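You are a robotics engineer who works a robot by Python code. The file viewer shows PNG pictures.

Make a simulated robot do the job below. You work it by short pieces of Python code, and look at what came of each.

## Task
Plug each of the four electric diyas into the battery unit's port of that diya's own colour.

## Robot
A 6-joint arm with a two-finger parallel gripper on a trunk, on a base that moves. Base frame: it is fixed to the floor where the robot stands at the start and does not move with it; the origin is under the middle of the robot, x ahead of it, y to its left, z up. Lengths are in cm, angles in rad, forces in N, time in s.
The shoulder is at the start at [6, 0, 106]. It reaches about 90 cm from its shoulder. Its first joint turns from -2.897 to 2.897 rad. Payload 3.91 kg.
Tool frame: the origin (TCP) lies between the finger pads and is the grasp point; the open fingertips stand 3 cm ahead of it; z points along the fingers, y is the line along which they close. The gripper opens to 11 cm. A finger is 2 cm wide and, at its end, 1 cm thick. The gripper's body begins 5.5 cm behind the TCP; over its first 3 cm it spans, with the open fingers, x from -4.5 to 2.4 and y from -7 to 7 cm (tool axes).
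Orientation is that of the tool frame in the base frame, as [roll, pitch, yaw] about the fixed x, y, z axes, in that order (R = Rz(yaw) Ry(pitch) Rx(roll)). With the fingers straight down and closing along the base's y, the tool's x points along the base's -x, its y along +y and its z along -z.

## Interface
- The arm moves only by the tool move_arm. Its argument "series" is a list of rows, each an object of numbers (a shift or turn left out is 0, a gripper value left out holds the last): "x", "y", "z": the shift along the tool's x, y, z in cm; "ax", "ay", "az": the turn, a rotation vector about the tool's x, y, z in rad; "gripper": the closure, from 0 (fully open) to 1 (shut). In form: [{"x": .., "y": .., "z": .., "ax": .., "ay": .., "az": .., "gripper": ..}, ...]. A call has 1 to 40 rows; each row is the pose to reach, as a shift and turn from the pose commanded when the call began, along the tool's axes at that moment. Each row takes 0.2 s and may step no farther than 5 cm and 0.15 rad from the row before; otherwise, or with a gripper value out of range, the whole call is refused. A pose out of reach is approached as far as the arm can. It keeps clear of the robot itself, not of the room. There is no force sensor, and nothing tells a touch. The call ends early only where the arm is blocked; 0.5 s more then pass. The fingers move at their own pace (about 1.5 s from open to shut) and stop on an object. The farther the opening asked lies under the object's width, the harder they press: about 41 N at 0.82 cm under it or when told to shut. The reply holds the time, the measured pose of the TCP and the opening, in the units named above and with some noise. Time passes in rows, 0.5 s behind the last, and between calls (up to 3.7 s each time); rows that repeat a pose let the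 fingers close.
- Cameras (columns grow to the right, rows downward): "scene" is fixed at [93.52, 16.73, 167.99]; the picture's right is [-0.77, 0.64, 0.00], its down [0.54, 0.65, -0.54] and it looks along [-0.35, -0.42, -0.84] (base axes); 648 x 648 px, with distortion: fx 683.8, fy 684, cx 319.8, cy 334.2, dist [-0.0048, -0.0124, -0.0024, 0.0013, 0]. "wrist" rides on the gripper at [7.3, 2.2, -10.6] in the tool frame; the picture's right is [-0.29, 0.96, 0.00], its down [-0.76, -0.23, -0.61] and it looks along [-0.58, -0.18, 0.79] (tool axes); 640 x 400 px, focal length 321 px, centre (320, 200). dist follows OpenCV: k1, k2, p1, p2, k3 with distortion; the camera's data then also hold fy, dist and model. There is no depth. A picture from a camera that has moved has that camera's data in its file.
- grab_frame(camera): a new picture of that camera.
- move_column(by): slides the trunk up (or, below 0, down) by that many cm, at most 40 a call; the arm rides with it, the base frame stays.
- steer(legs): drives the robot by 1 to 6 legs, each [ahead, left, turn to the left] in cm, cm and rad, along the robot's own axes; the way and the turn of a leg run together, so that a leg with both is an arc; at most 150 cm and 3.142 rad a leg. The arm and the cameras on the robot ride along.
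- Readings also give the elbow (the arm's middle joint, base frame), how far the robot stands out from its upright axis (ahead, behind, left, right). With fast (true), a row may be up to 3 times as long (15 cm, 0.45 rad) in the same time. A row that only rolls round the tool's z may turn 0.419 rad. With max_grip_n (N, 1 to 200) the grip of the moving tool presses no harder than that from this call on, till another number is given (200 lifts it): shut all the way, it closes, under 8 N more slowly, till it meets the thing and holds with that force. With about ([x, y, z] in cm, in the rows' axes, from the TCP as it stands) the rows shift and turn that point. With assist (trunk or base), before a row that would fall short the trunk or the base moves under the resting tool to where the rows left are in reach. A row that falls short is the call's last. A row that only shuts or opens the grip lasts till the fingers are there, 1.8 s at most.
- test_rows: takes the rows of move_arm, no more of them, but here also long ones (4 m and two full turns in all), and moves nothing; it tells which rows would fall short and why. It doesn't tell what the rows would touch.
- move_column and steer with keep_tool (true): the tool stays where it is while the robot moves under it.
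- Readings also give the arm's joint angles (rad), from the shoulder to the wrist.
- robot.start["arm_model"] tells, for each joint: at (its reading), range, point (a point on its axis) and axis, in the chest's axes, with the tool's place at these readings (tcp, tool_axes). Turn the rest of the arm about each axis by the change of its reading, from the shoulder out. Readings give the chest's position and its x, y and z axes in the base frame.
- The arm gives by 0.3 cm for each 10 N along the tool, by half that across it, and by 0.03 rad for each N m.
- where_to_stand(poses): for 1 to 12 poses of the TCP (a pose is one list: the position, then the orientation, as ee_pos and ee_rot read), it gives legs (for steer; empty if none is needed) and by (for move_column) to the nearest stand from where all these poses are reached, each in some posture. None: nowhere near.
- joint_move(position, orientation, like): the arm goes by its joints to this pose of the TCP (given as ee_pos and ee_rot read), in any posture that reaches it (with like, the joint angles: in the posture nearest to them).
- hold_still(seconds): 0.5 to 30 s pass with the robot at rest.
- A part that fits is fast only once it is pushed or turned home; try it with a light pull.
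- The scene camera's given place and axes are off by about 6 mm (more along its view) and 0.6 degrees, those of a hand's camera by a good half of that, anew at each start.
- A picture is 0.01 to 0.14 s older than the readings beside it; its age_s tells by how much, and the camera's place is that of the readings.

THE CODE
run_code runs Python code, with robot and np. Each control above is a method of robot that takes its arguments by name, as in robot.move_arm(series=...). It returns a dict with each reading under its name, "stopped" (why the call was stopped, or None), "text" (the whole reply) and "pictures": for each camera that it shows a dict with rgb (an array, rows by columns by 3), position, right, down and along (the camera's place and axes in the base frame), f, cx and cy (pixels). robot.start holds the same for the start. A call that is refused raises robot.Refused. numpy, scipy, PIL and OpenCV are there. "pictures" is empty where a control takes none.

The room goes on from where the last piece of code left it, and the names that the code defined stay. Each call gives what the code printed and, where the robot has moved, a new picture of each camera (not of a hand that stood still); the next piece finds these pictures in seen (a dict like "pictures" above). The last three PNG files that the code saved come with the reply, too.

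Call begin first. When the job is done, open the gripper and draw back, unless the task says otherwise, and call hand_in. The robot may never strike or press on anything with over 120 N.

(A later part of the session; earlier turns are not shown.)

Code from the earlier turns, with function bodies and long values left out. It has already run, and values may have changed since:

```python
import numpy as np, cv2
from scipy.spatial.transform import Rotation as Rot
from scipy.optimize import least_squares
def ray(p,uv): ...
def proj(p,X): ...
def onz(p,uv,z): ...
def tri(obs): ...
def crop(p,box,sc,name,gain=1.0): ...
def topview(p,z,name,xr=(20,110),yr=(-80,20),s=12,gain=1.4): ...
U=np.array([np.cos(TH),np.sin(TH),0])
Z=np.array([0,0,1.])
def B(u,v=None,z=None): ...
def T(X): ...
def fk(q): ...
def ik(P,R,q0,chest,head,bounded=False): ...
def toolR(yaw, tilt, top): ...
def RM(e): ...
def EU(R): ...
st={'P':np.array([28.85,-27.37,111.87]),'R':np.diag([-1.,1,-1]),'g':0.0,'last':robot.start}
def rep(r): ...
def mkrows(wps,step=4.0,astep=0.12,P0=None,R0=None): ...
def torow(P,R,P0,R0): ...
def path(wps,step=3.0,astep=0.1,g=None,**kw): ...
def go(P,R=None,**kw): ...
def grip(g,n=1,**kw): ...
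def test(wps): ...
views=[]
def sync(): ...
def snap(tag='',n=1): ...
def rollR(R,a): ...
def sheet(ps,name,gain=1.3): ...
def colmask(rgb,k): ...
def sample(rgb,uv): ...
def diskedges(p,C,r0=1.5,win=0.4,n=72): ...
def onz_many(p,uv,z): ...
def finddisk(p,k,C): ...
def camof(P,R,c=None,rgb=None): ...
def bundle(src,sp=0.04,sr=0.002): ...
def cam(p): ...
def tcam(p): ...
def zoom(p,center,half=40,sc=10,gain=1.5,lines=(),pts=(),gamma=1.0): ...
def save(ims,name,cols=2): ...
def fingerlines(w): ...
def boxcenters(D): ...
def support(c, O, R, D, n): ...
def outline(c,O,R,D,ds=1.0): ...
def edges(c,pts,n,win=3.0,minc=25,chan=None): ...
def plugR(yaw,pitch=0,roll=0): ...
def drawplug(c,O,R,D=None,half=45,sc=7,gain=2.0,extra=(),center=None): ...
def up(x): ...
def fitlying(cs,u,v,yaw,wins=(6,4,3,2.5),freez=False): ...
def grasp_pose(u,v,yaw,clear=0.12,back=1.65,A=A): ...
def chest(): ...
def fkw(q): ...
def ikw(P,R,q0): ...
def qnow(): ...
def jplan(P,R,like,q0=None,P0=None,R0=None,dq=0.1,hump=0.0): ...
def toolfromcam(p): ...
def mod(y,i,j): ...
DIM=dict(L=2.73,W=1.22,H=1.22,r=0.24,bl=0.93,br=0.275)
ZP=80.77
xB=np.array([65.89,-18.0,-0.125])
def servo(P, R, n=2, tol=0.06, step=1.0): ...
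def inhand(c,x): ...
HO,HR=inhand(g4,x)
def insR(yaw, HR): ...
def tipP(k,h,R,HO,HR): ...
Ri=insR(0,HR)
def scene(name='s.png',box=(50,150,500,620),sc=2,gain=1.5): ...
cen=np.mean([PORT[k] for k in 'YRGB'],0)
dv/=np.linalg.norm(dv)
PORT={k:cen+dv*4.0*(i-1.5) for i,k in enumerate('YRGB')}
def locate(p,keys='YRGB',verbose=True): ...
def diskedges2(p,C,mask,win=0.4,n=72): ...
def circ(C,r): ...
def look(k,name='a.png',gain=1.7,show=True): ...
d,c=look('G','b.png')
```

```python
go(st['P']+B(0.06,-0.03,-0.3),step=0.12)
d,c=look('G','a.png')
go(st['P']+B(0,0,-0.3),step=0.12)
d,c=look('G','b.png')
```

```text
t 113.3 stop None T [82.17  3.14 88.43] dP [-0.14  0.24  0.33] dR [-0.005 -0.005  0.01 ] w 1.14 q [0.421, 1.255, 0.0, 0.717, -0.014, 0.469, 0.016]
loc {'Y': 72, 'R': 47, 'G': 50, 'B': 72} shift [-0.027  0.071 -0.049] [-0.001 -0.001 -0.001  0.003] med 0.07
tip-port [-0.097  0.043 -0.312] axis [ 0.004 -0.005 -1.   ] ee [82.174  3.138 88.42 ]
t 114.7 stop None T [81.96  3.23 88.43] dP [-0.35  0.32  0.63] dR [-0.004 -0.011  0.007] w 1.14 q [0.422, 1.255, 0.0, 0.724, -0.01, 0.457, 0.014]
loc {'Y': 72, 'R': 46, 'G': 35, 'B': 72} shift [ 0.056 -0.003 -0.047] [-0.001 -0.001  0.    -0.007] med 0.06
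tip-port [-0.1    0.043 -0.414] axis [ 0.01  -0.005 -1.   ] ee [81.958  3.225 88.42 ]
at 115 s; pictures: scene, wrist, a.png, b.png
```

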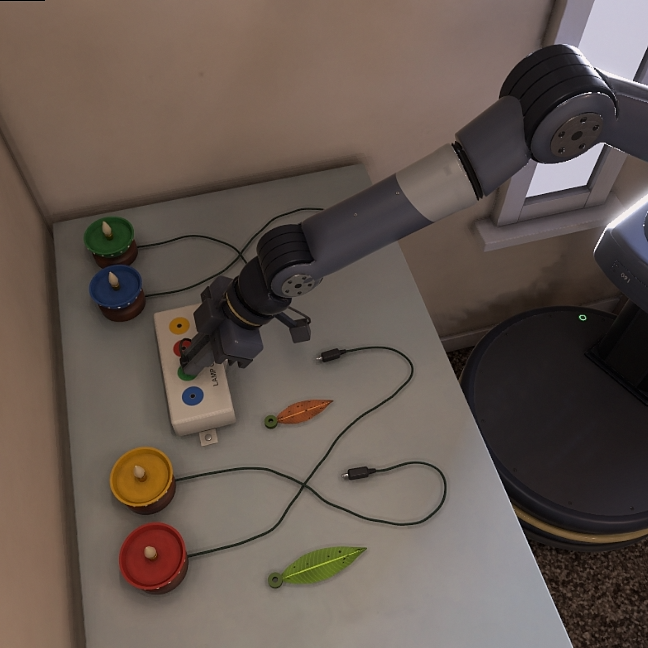

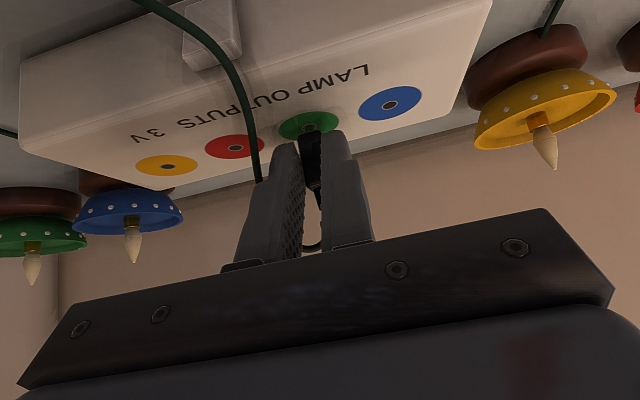

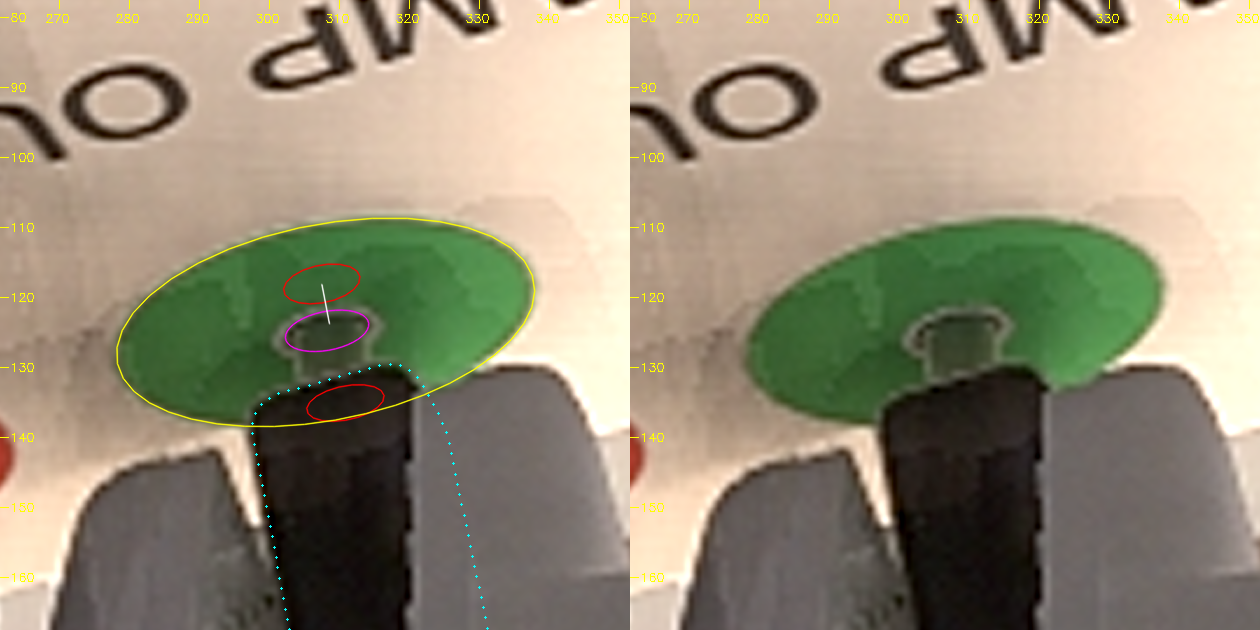

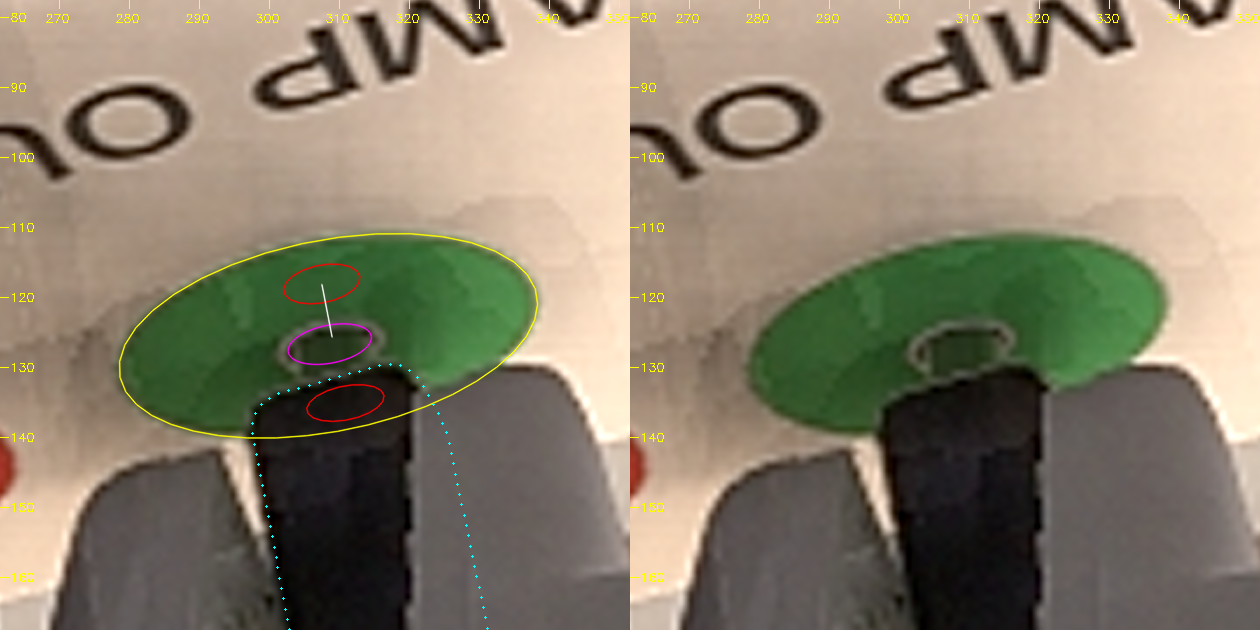

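```python
go(st['P']+B(0.05,0.07,-0.25),step=0.1)
d,c=look('G','a.png')
```

```text
t 116.0 stop None T [82.    3.09 88.16] dP [-0.36  0.12  0.61] dR [-0.006 -0.008  0.008] w 1.14 q [0.421, 1.26, 0.0, 0.719, -0.012, 0.461, 0.016]
loc {'Y': 72, 'R': 48, 'G': 29, 'B': 72} shift [ 0.131  0.092 -0.063] [-0.    -0.002 -0.    -0.023] med 0.07
tip-port [-0.104  0.041 -0.694] axis [ 0.004 -0.004 -1.   ] ee [81.998  3.09  88.15 ]
at 116 s; pictures: scene, wrist, a.png
```

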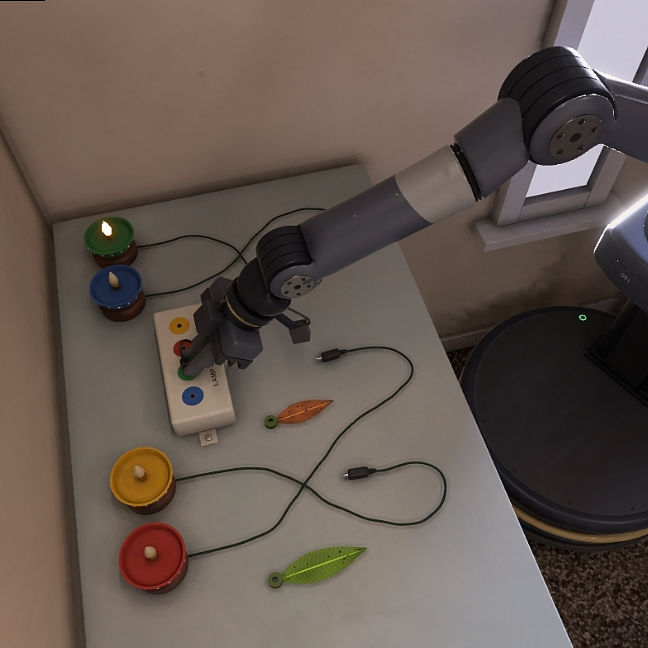

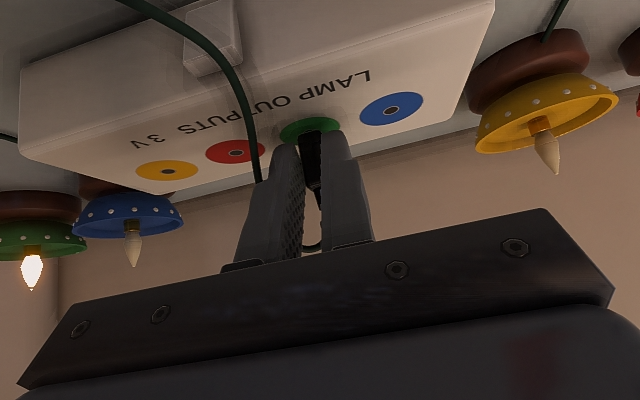

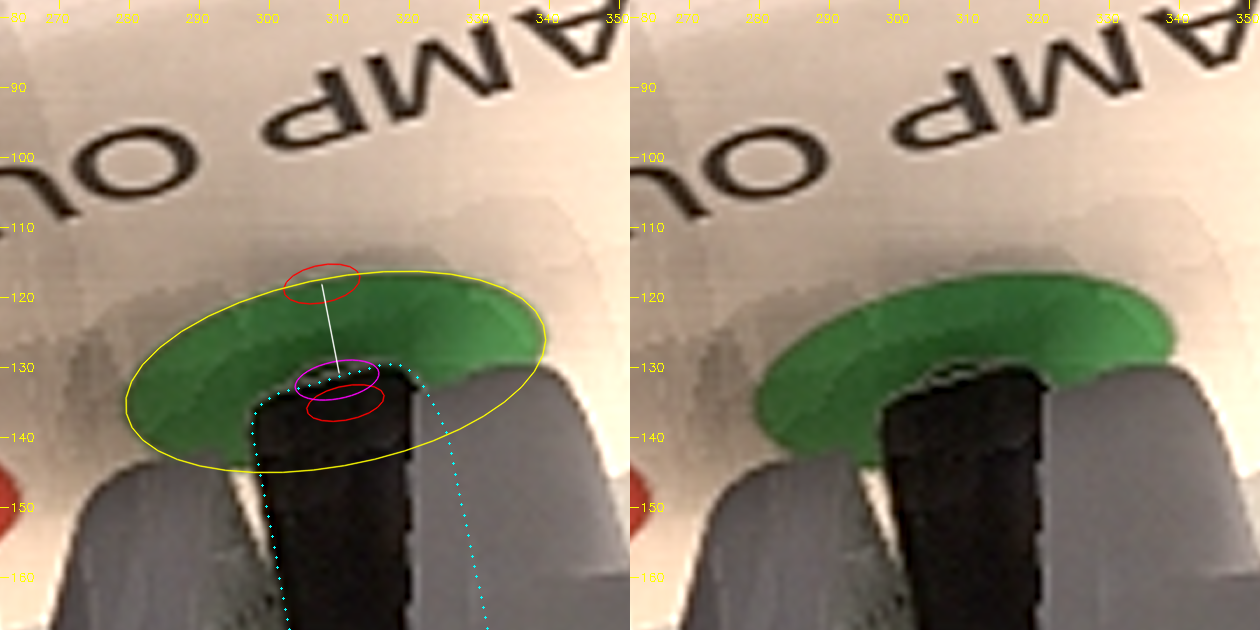

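```python
go(st['P']+B(0.03,0.0,-0.22),step=0.1)
d,c=look('G',show=False)
go(st['P']+B(0.02,0.0,-0.15),step=0.1)
d,c=look('G','a.png')
```

```text
t 117.3 stop None T [82.05  3.04 87.92] dP [-0.34  0.07  0.59] dR [-0.006 -0.008  0.007] w 1.14 q [0.421, 1.264, 0.0, 0.719, -0.014, 0.456, 0.016]
loc {'Y': 72, 'R': 49, 'B': 72} shift [ 0.075  0.106 -0.005] [-0.001 -0.001 -0.    -0.038] med 0.06
tip-port [-0.094  0.045 -0.847] axis [ 0.007 -0.005 -1.   ] ee [82.045  3.034 87.92 ]
t 118.3 stop None T [82.06  3.03 87.92] dP [-0.35  0.06  0.74] dR [-0.006 -0.008  0.007] w 1.14 q [0.421, 1.265, 0.0, 0.717, -0.012, 0.457, 0.016]
loc {'Y': 72, 'R': 49, 'B': 72} shift [ 0.074  0.105 -0.004] [-0.001 -0.001 -0.    -0.042] med 0.07
tip-port [-0.092  0.045 -0.848] axis [ 0.006 -0.005 -1.   ] ee [82.059  3.03  87.92 ]
at 119 s; pictures: scene, wrist, a.png
```

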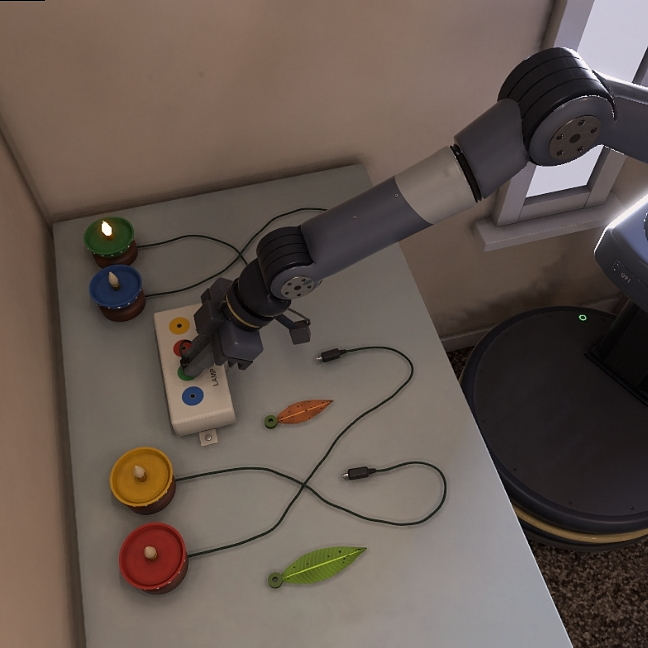

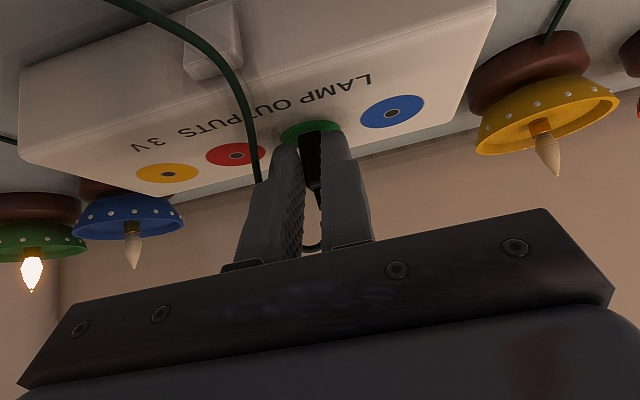

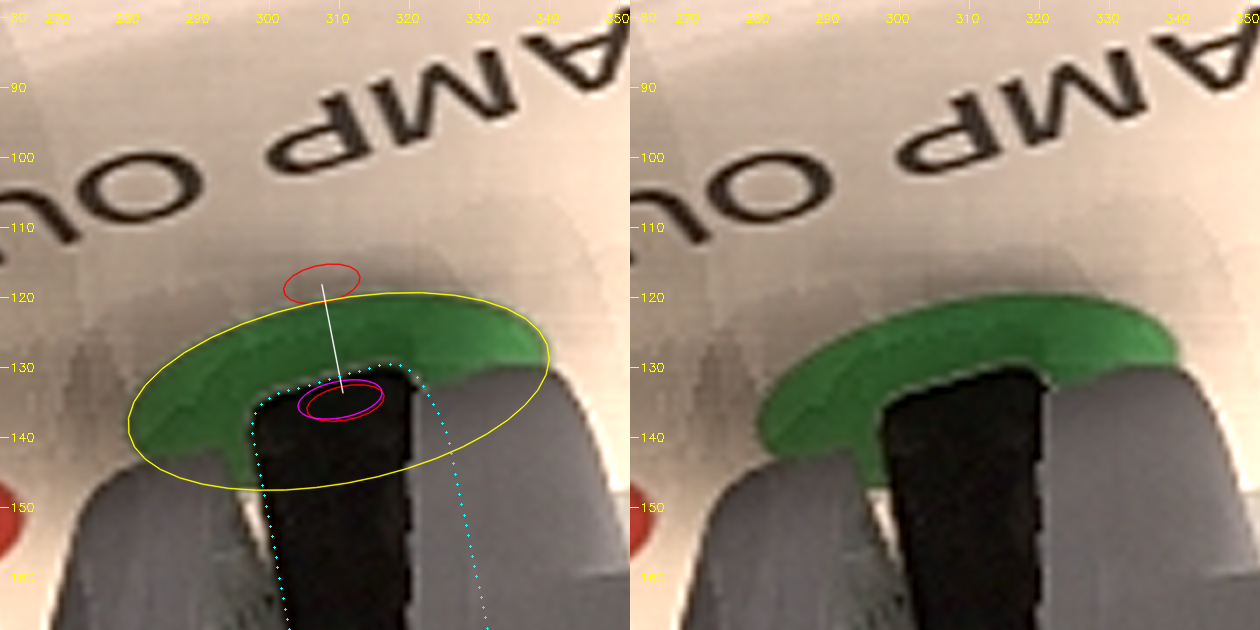

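```python
go(st['P']+B(-0.2,-0.05,0.7),step=0.2)
d,c=look('G',show=False)
go(st['P']+B(0,0,0.2),step=0.1)
d,c=look('G','a.png')
```

```text
t 119.8 stop None T [82.07  3.02 87.93] dP [-0.14  0.1   0.05] dR [-0.004 -0.006  0.008] w 1.14 q [0.422, 1.26, 0.0, 0.723, -0.009, 0.459, 0.01]
loc {'Y': 72, 'R': 48, 'B': 72} shift [-0.011  0.099 -0.032] [-0.002 -0.    -0.    -0.03 ] med 0.07
tip-port [-0.095  0.044 -0.845] axis [ 0.002 -0.004 -1.   ] ee [82.072  3.025 87.93 ]
t 121.0 stop None T [82.07  3.02 87.94] dP [-0.14  0.1  -0.14] dR [-0.003 -0.004  0.01 ] w 1.14 q [0.422, 1.26, 0.0, 0.721, -0.007, 0.464, 0.009]
loc {'Y': 72, 'R': 49, 'B': 72} shift [ 0.111  0.105 -0.021] [-0.002 -0.001 -0.    -0.026] med 0.07
tip-port [-0.1    0.043 -0.842] axis [ 0.001 -0.003 -1.   ] ee [82.076  3.016 87.94 ]
at 122 s; pictures: scene, wrist, a.png
```

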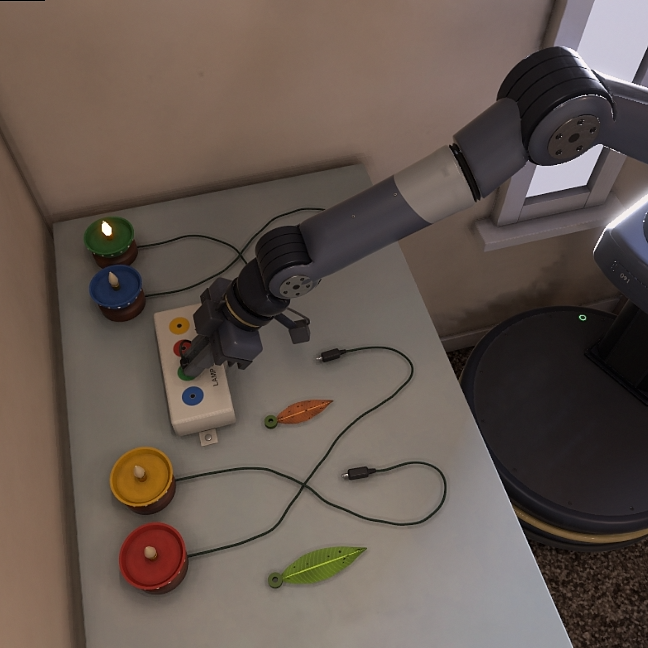

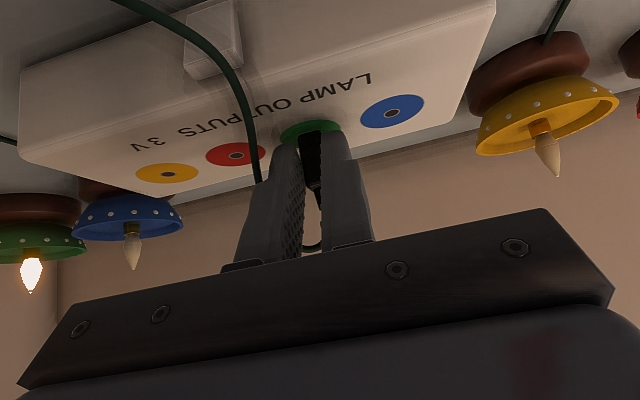

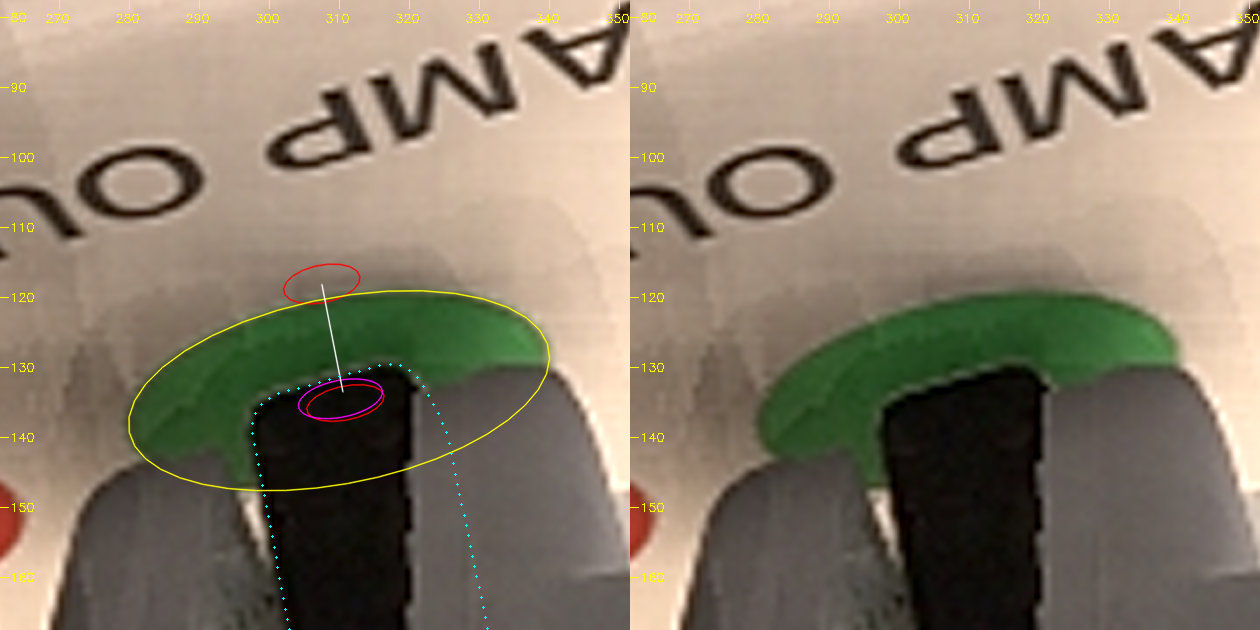

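```python
go(st['P']+B(0,0,-0.12),step=0.1)
grip(0.81)
go(st['P']+B(-2.2,0,1.2),step=0.5)
p=snap();c=locate(p)
save([drawplug(c,PORT['G']+Z*0.02,st['R']@HR,half=60,sc=6,gain=1.8)],'a.png',1)
scene(box=(120,270,340,440),sc=5);
```

```text
t 122.2 stop None T [82.08  3.02 87.94] dP [-0.13  0.09 -0.02] dR [-0.003 -0.004  0.01 ] w 1.14 q [0.422, 1.26, 0.0, 0.721, -0.005, 0.464, 0.007]
t 123.0 stop None T [82.25  3.09 88.05] dP [0.04 0.17 0.09] dR [-0.003 -0.002 -0.001] w 2.1 q [0.421, 1.262, 0.0, 0.714, -0.019, 0.468, 0.028]
t 124.9 stop None T [80.03  3.03 89.17] dP [0.02 0.11 0.01] dR [-0.004 -0.004  0.   ] w 2.1 q [0.422, 1.178, 0.0, 0.857, -0.021, 0.41, 0.03]
loc {'Y': 72, 'R': 46, 'G': 49, 'B': 72} shift [ 0.023  0.118 -0.121] [-0.001 -0.001 -0.    -0.039] med 0.08
at 125 s; pictures: scene, wrist, a.png, s.png
```

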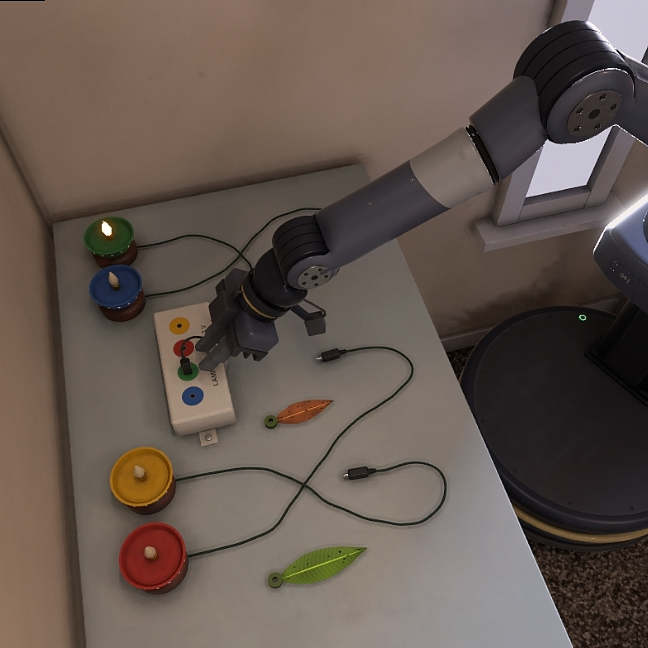

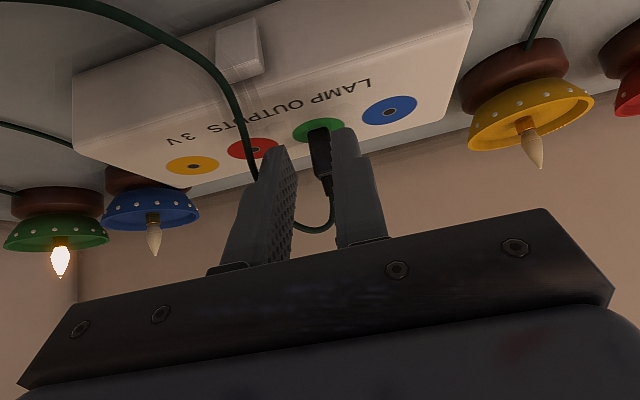

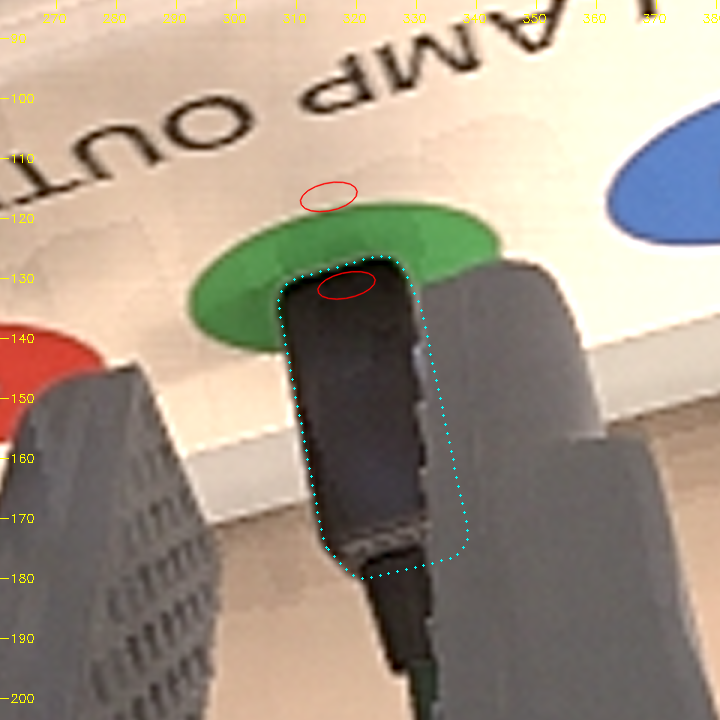

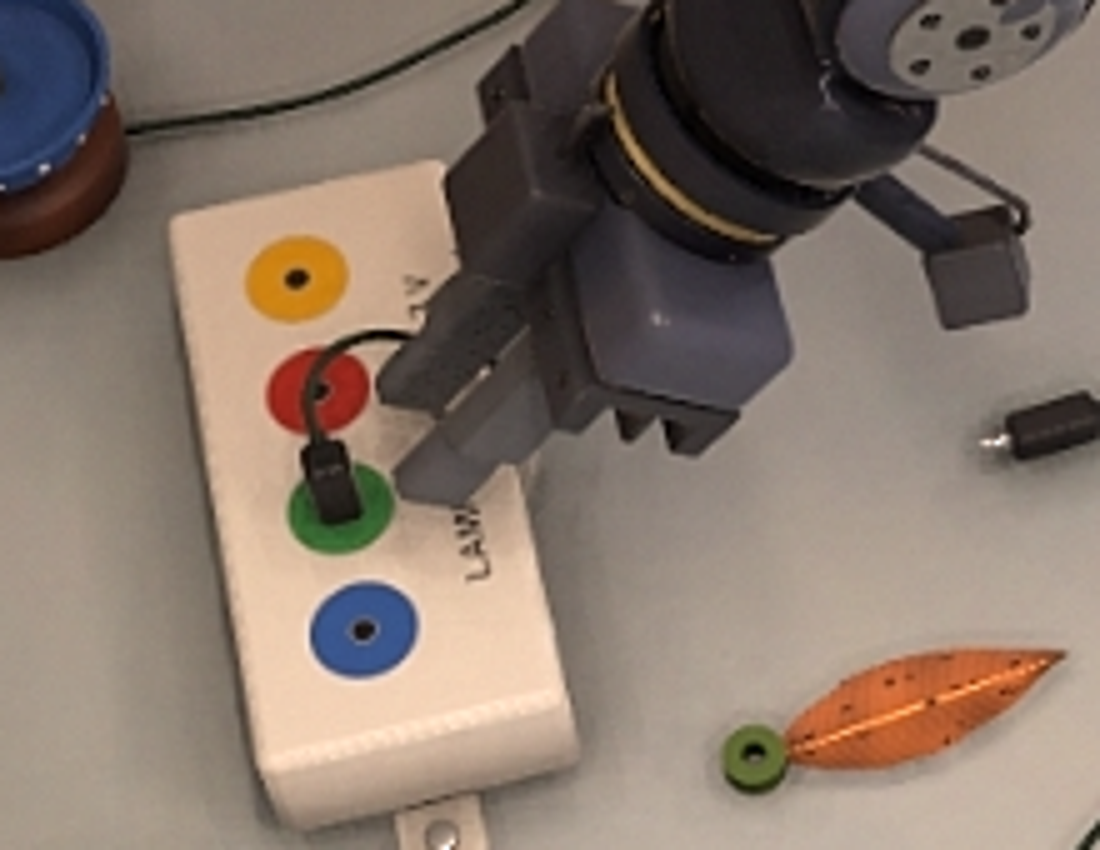

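```python
go(st['P']+B(-2.5,3,1.0),step=0.7)
go(st['P']+B(-3,2,3.0),step=1)
p=snap();crop(p,(0,0,640,300),2,'a.png',1.5)
go(B(68,6,98),toolR(0,0.25,False))
scene();
```

```text
t 127.1 stop None T [77.22  6.02 90.04] dP [-0.29  0.1  -0.12] dR [-0.003 -0.002  0.001] w 2.1 q [0.37, 1.098, 0.0, 0.993, -0.12, 0.356, 0.162]
t 128.4 stop None T [74.22  7.98 93.07] dP [-0.29  0.06 -0.09] dR [-0.003 -0.003  0.002] w 2.1 q [0.332, 0.981, 0.0, 1.129, -0.199, 0.342, 0.267]
t 130.4 stop None T [67.79  6.22 97.96] dP [-0.21  0.22 -0.04] dR [-0.001 -0.003  0.004] w 2.1 q [0.368, 0.887, 0.0, 1.007, -0.017, 0.995, 0.066]
at 130 s; pictures: scene, wrist, a.png, s.png
```

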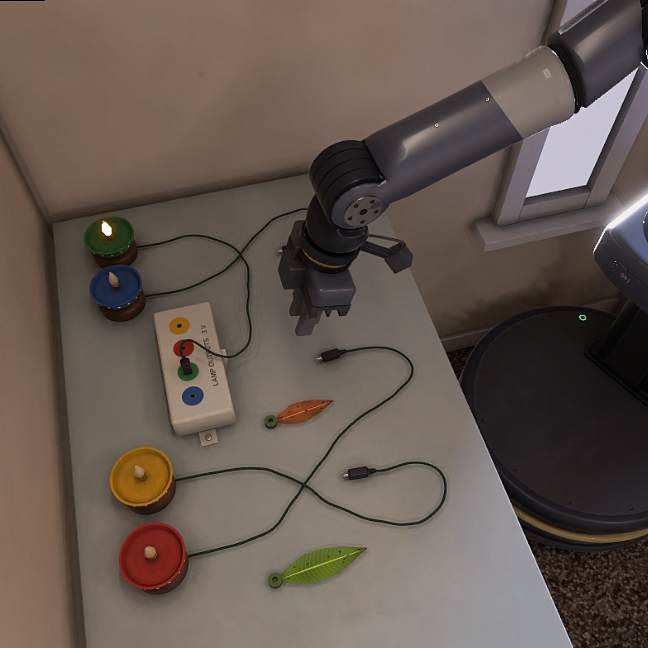

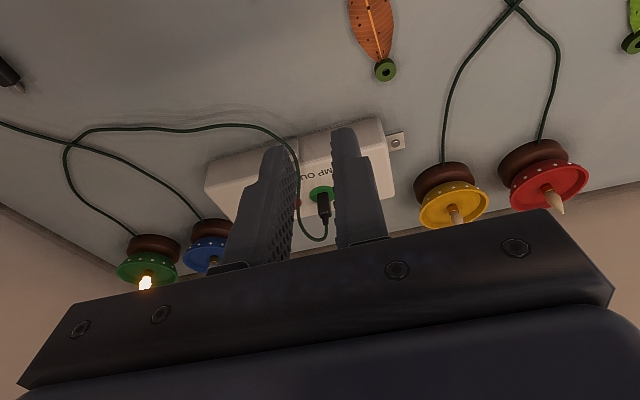

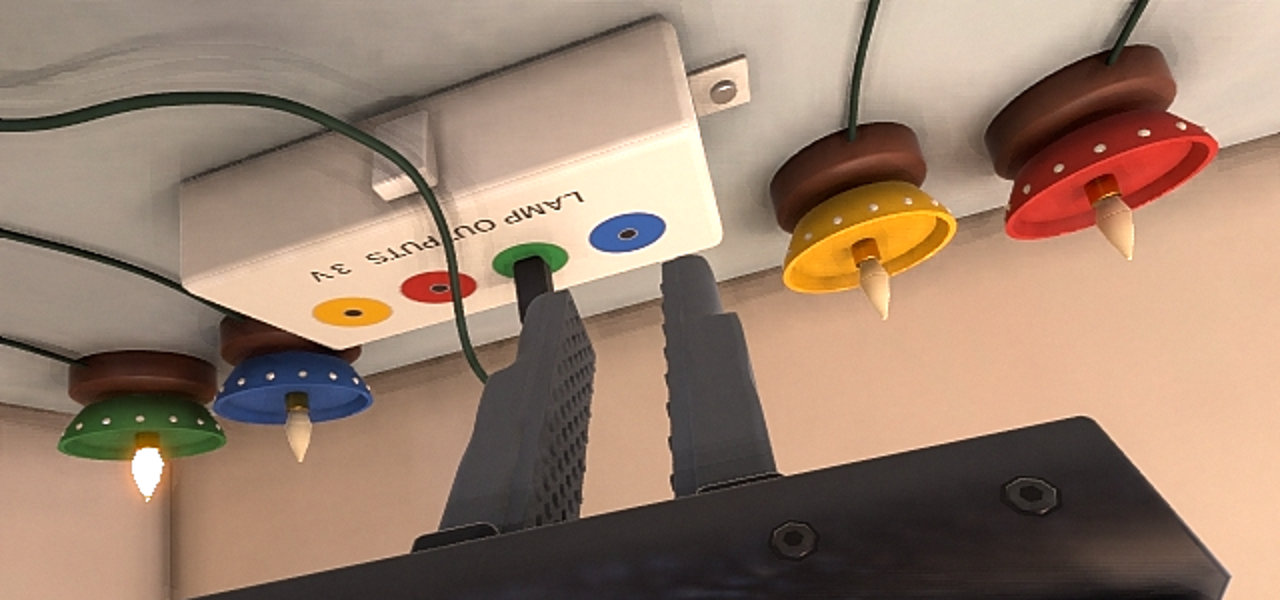

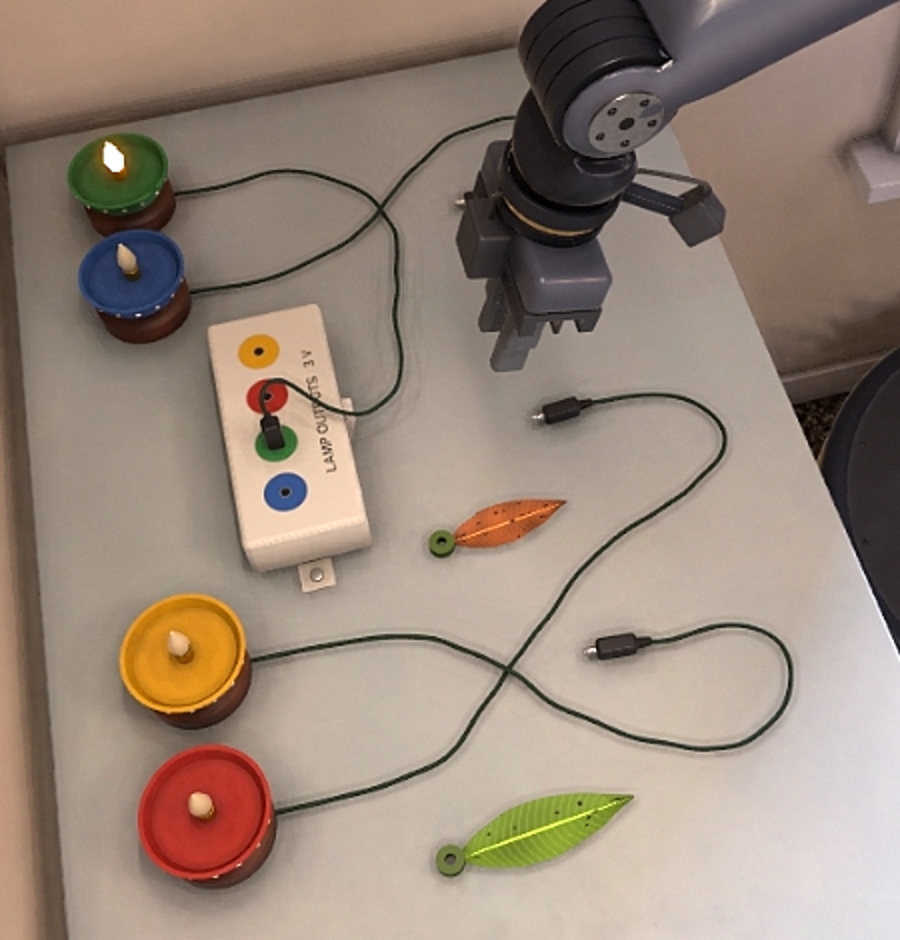

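```python
Pg,Rg=grasp_pose(*xB,clear=0.1,back=1.7)
print(ikw(Pg,Rg,[0.8,1,0,1.6,2.5,0.4,0.4]))
w=jplan(Pg+Z*7,Rg,[0.8,0.9,0,1.6,2.3,0.3,0.5])
for P,R in w[::3]: print(T(P),T(R[:,2]),T(R[:,0]),'wrist',T(P-20.5*R[:,2]))
```

```text
[0.844 1.061 0.    1.532 2.501 0.372 0.419]
qa [ 0.371  0.893  0.     0.993 -0.018  1.006  0.068] qb [0.844 0.893 0.    1.569 2.226 0.278 0.709] min j6 0.28 max step 0.1
[67.765  4.975 97.649] [ 0.251  0.076 -0.965] [-0.965  0.102 -0.243] wrist [ 62.611   3.415 117.429]
[67.061  1.898 96.595] [ 0.3    0.274 -0.914] [-0.894  0.414 -0.169] wrist [ 60.911  -3.716 115.328]
[66.356 -1.178 95.542] [ 0.398  0.404 -0.824] [-0.724  0.689 -0.012] wrist [ 58.202  -9.463 112.427]
[65.652 -4.255 94.488] [ 0.526  0.449 -0.722] [-0.46   0.865  0.203] wrist [ 54.869 -13.455 109.299]
[64.947 -7.331 93.434] [ 0.656  0.405 -0.637] [-0.133  0.892  0.431] wrist [ 51.496 -15.639 106.484]
[ 64.243 -10.408  92.381] [ 0.757  0.288 -0.586] [0.2   0.752 0.628] wrist [ 48.716 -16.31  104.394]
[ 63.538 -13.484  91.327] [ 0.804  0.126 -0.581] [0.473 0.458 0.753] wrist [ 47.054 -16.059 103.24 ]
[ 62.834 -16.561  90.273] [ 0.783 -0.044 -0.621] [0.623 0.062 0.78 ] wrist [ 46.792 -15.657 103.005]
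at 130 s; pictures: none, as the robot has not moved
```

```python
path(w,astep=0.14,g=0.72)
c=cam(snap());xB=fitlying([c],*xB)[:3]
Pg,Rg=grasp_pose(*xB,clear=0.1,back=1.7)
go(Pg+Z*1.5,Rg,step=1.5)
c=cam(snap());xB=fitlying([c],*xB)[:3]
save([drawplug(c,B(xB[0],xB[1],ZP),plugR(xB[2]),half=60,sc=6)],'a.png',1)
```

```text
t 136.7 stop None T [ 63.49 -13.    91.52] dP [-0.17 -0.03  0.02] dR [ 0.001 -0.004  0.006] w 3.1 q [0.853, 0.892, 0.0, 1.559, 1.871, 0.517, 0.401]
t 138.8 stop None T [ 62.45 -17.66  89.94] dP [-0.15 -0.07  0.02] dR [ 0.001 -0.002  0.004] w 3.1 q [0.846, 0.892, 0.0, 1.573, 2.224, 0.286, 0.707]
fit [ 65.821 -17.973  -0.125  80.77 ] med 0.33 99
t 140.5 stop None T [ 62.52 -17.53  84.46] dP [-0.01  0.03  0.04] dR [-0.001 -0.004  0.008] w 3.1 q [0.846, 1.025, 0.0, 1.546, 2.452, 0.361, 0.463]
fit [ 65.903 -17.871  -0.123  80.77 ] med 0.54 129
at 141 s; pictures: scene, wrist, a.png
```

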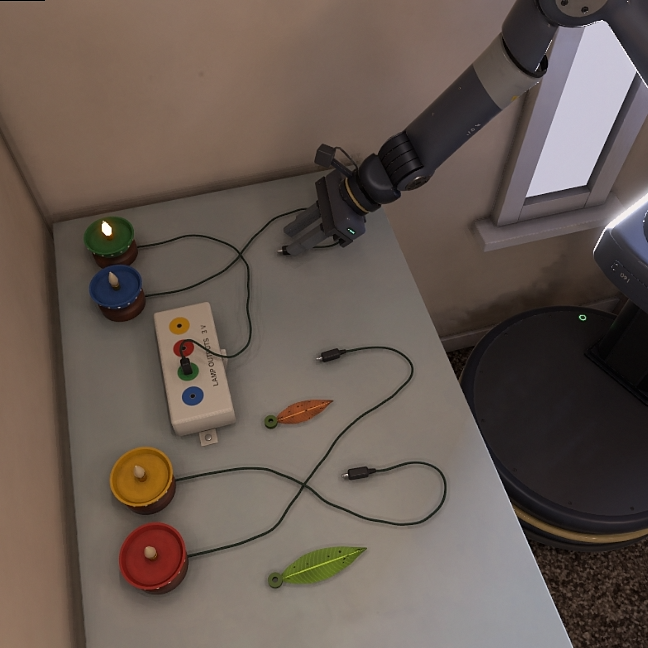

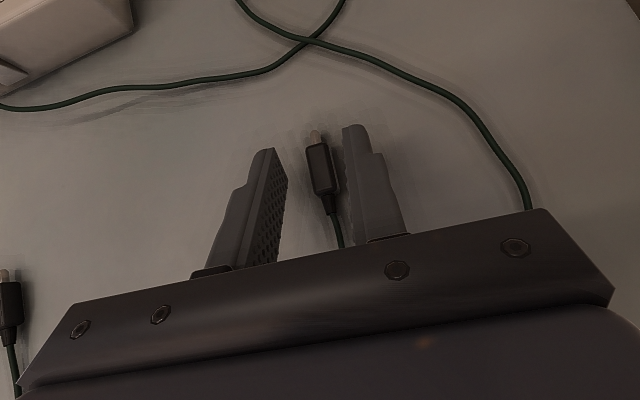

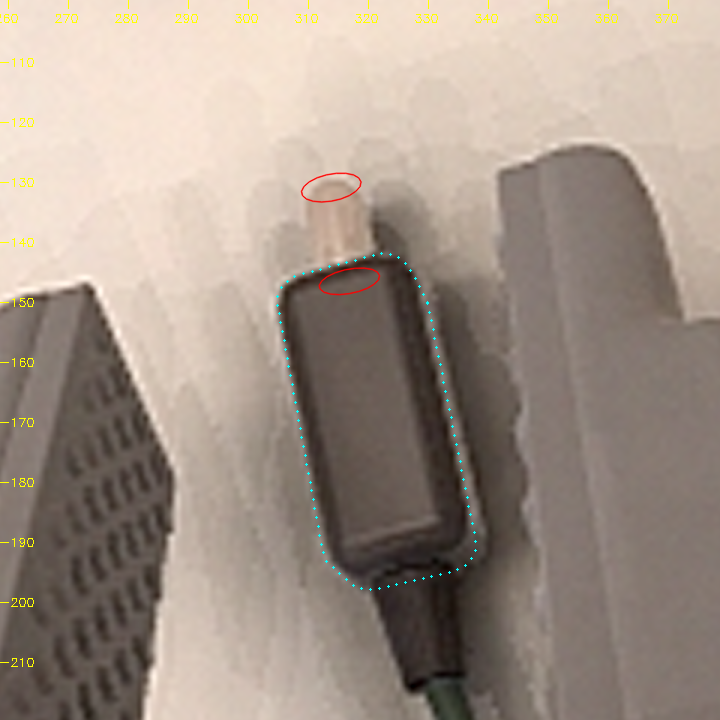

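```python
HO_G,HR_G=HO.copy(),HR.copy()
def descend(x):
    Pg,Rg=grasp_pose(*x,clear=0.05,back=1.75)
    servo(Pg+Z*0.45,Rg,1,step=0.5)
    c=cam(snap());x=fitlying([c],*x)[:3]
    Pg,Rg=grasp_pose(*x,clear=0.05,back=1.75)
    go(st['P']+Pg-c['P'],step=0.2)
    c=cam(snap());x4=fitlying([c],*x);HO,HR=inhand(c,x4)
    print('HO',HO,'corner',(np.array([1,0,2.95])-HO)@HR,'axis',HR[:,0],'P',T(c['P']),'want',T(Pg))
    return x4[:3],HO,HR
xB,HO,HR=descend(xB)
save([drawplug(tcam(views[-1]),HO,HR,half=55,sc=6)],'a.png',1)
```

```text
t 142.0 stop None T [ 62.57 -17.54  83.39] dP [-0.02 -0.06  0.12] dR [ 0.001 -0.002  0.005] w 3.1 q [0.841, 1.051, 0.0, 1.538, 2.503, 0.368, 0.421]
fit [ 65.835 -17.891  -0.123  80.77 ] med 0.54 137
t 143.4 stop None T [ 62.51 -17.45  82.92] dP [-0.   -0.07  0.1 ] dR [ 0.001 -0.006  0.005] w 3.1 q [0.84, 1.061, 0.0, 1.538, 2.522, 0.377, 0.401]
fit [ 65.847 -17.903  -0.123  80.77 ] med 0.53 133
HO [0.555 0.002 3.913] corner [-0.452  0.003  0.96 ] axis [ 0.643 -0.003  0.766] P [ 62.519 -17.479  82.859] want [ 62.494 -17.476  82.872]
at 144 s; pictures: scene, wrist, a.png
```

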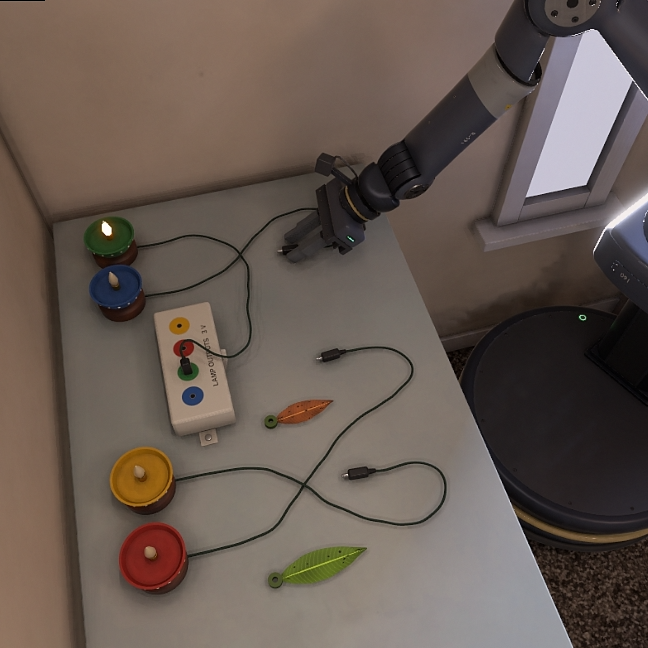

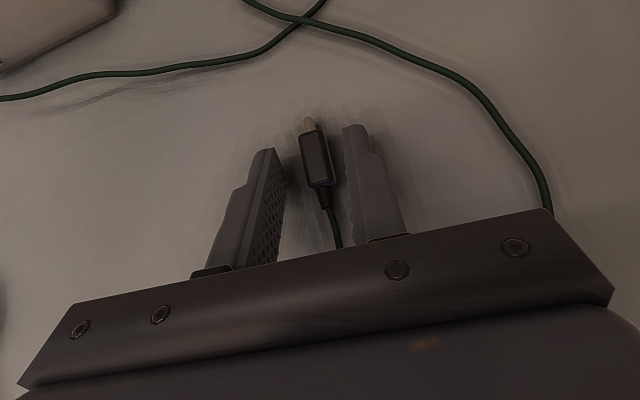

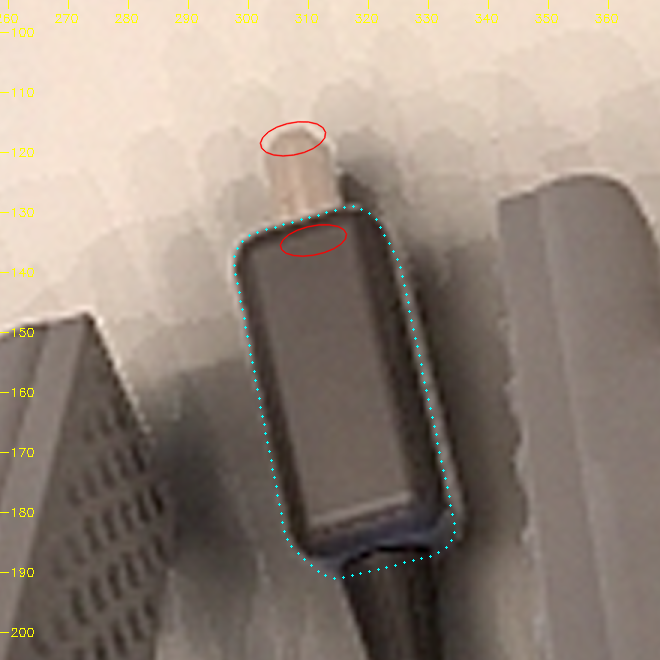

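```python
grip(0.86);grip(1.0)
go(st['P']+Z*2,step=0.7);go(st['P']+Z*7+U*1,step=1.5)
p=snap();HO[1]=0.01
save([drawplug(tcam(p),HO,HR,half=55,sc=6)],'a.png',1)
Ri=insR(-0.05,HR);Pi=tipP('B',6,Ri,HO,HR);print(T(Pi))
w=jplan(Pi-U*7,Ri,[0.4,1.1,0,0.8,0,0.5,0],hump=1)
for P,R in w[::3]: print(T(P),T(R[:,2]),'plug',T(R@HR[:,0]))
```

```text
t 144.5 stop None T [ 62.43 -17.48  82.84] dP [-0.08 -0.1   0.02] dR [ 0.001 -0.003  0.004] w 1.57 q [0.841, 1.063, 0.0, 1.538, 2.522, 0.377, 0.401]
t 145.1 stop None T [ 62.48 -17.49  82.88] dP [-0.03 -0.11  0.06] dR [ 0.001 -0.001  0.002] w 1.19 q [0.84, 1.063, 0.0, 1.536, 2.517, 0.374, 0.408]
t 146.1 stop None T [ 62.52 -17.36  84.76] dP [ 0.01  0.02 -0.06] dR [ 0.001 -0.001  0.002] w 1.19 q [0.838, 1.011, 0.0, 1.552, 2.466, 0.346, 0.464]
t 147.7 stop None T [ 63.47 -17.54  91.86] dP [-0.04 -0.16  0.04] dR [ 0.002 -0.004  0.005] w 1.18 q [0.833, 0.857, 0.0, 1.545, 2.066, 0.239, 0.885]
[82.207  7.208 94.827]
qa [0.828 0.864 0.    1.541 2.084 0.232 0.872] qb [ 0.337  0.978  0.     1.079 -0.231  0.401  0.326] min j6 0.25 max step 0.11
[ 63.996 -16.356  92.08 ] [ 0.761 -0.068 -0.645] plug [ 1.    -0.018 -0.006]
[ 65.458 -13.283  92.825] [ 0.756  0.022 -0.654] plug [ 0.953  0.297 -0.06 ]
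[ 66.92  -10.209  93.494] [ 0.731  0.093 -0.676] plug [ 0.814  0.554 -0.177]
[68.383 -7.136 94.041] [ 0.693  0.138 -0.707] plug [ 0.613  0.711 -0.344]
[69.845 -4.062 94.442] [ 0.653  0.15  -0.742] plug [ 0.391  0.748 -0.537]
[71.307 -0.988 94.692] [ 0.622  0.131 -0.772] plug [ 0.191  0.66  -0.727]
[72.77   2.085 94.811] [ 0.609  0.084 -0.789] plug [ 0.049  0.465 -0.884]
[74.232  5.159 94.836] [ 0.62   0.018 -0.784] plug [-0.01   0.197 -0.98 ]
at 148 s; pictures: scene, wrist, a.png
```

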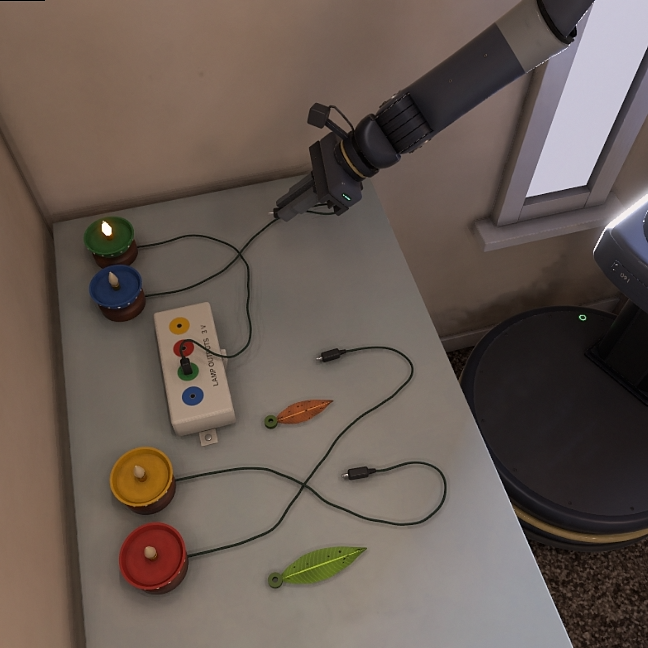

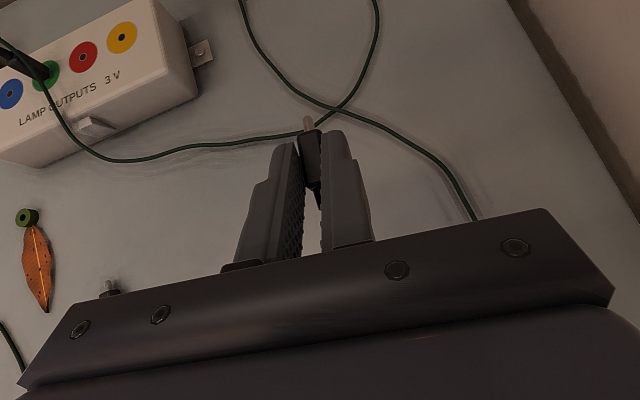

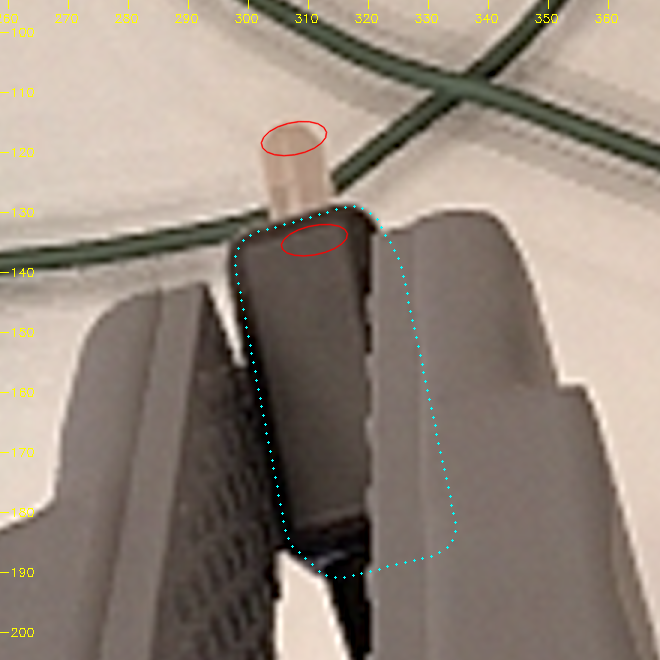

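```python
path(w,astep=0.14)
p=snap();save([drawplug(tcam(p),HO,HR,half=55,sc=6)],'a.png',1)
scene();
```

```text
t 152.5 stop None T [72.59  2.3  94.74] dP [-0.18  0.21 -0.07] dR [-0.005 -0.005  0.002] w 1.17 q [0.468, 0.916, 0.0, 1.183, 0.278, 0.394, 0.391]
t 154.0 stop None T [75.11  7.34 94.86] dP [-0.1   0.13  0.03] dR [-0.006  0.     0.005] w 1.17 q [0.333, 0.97, 0.0, 1.087, -0.248, 0.398, 0.339]
at 155 s; pictures: scene, wrist, a.png, s.png
```

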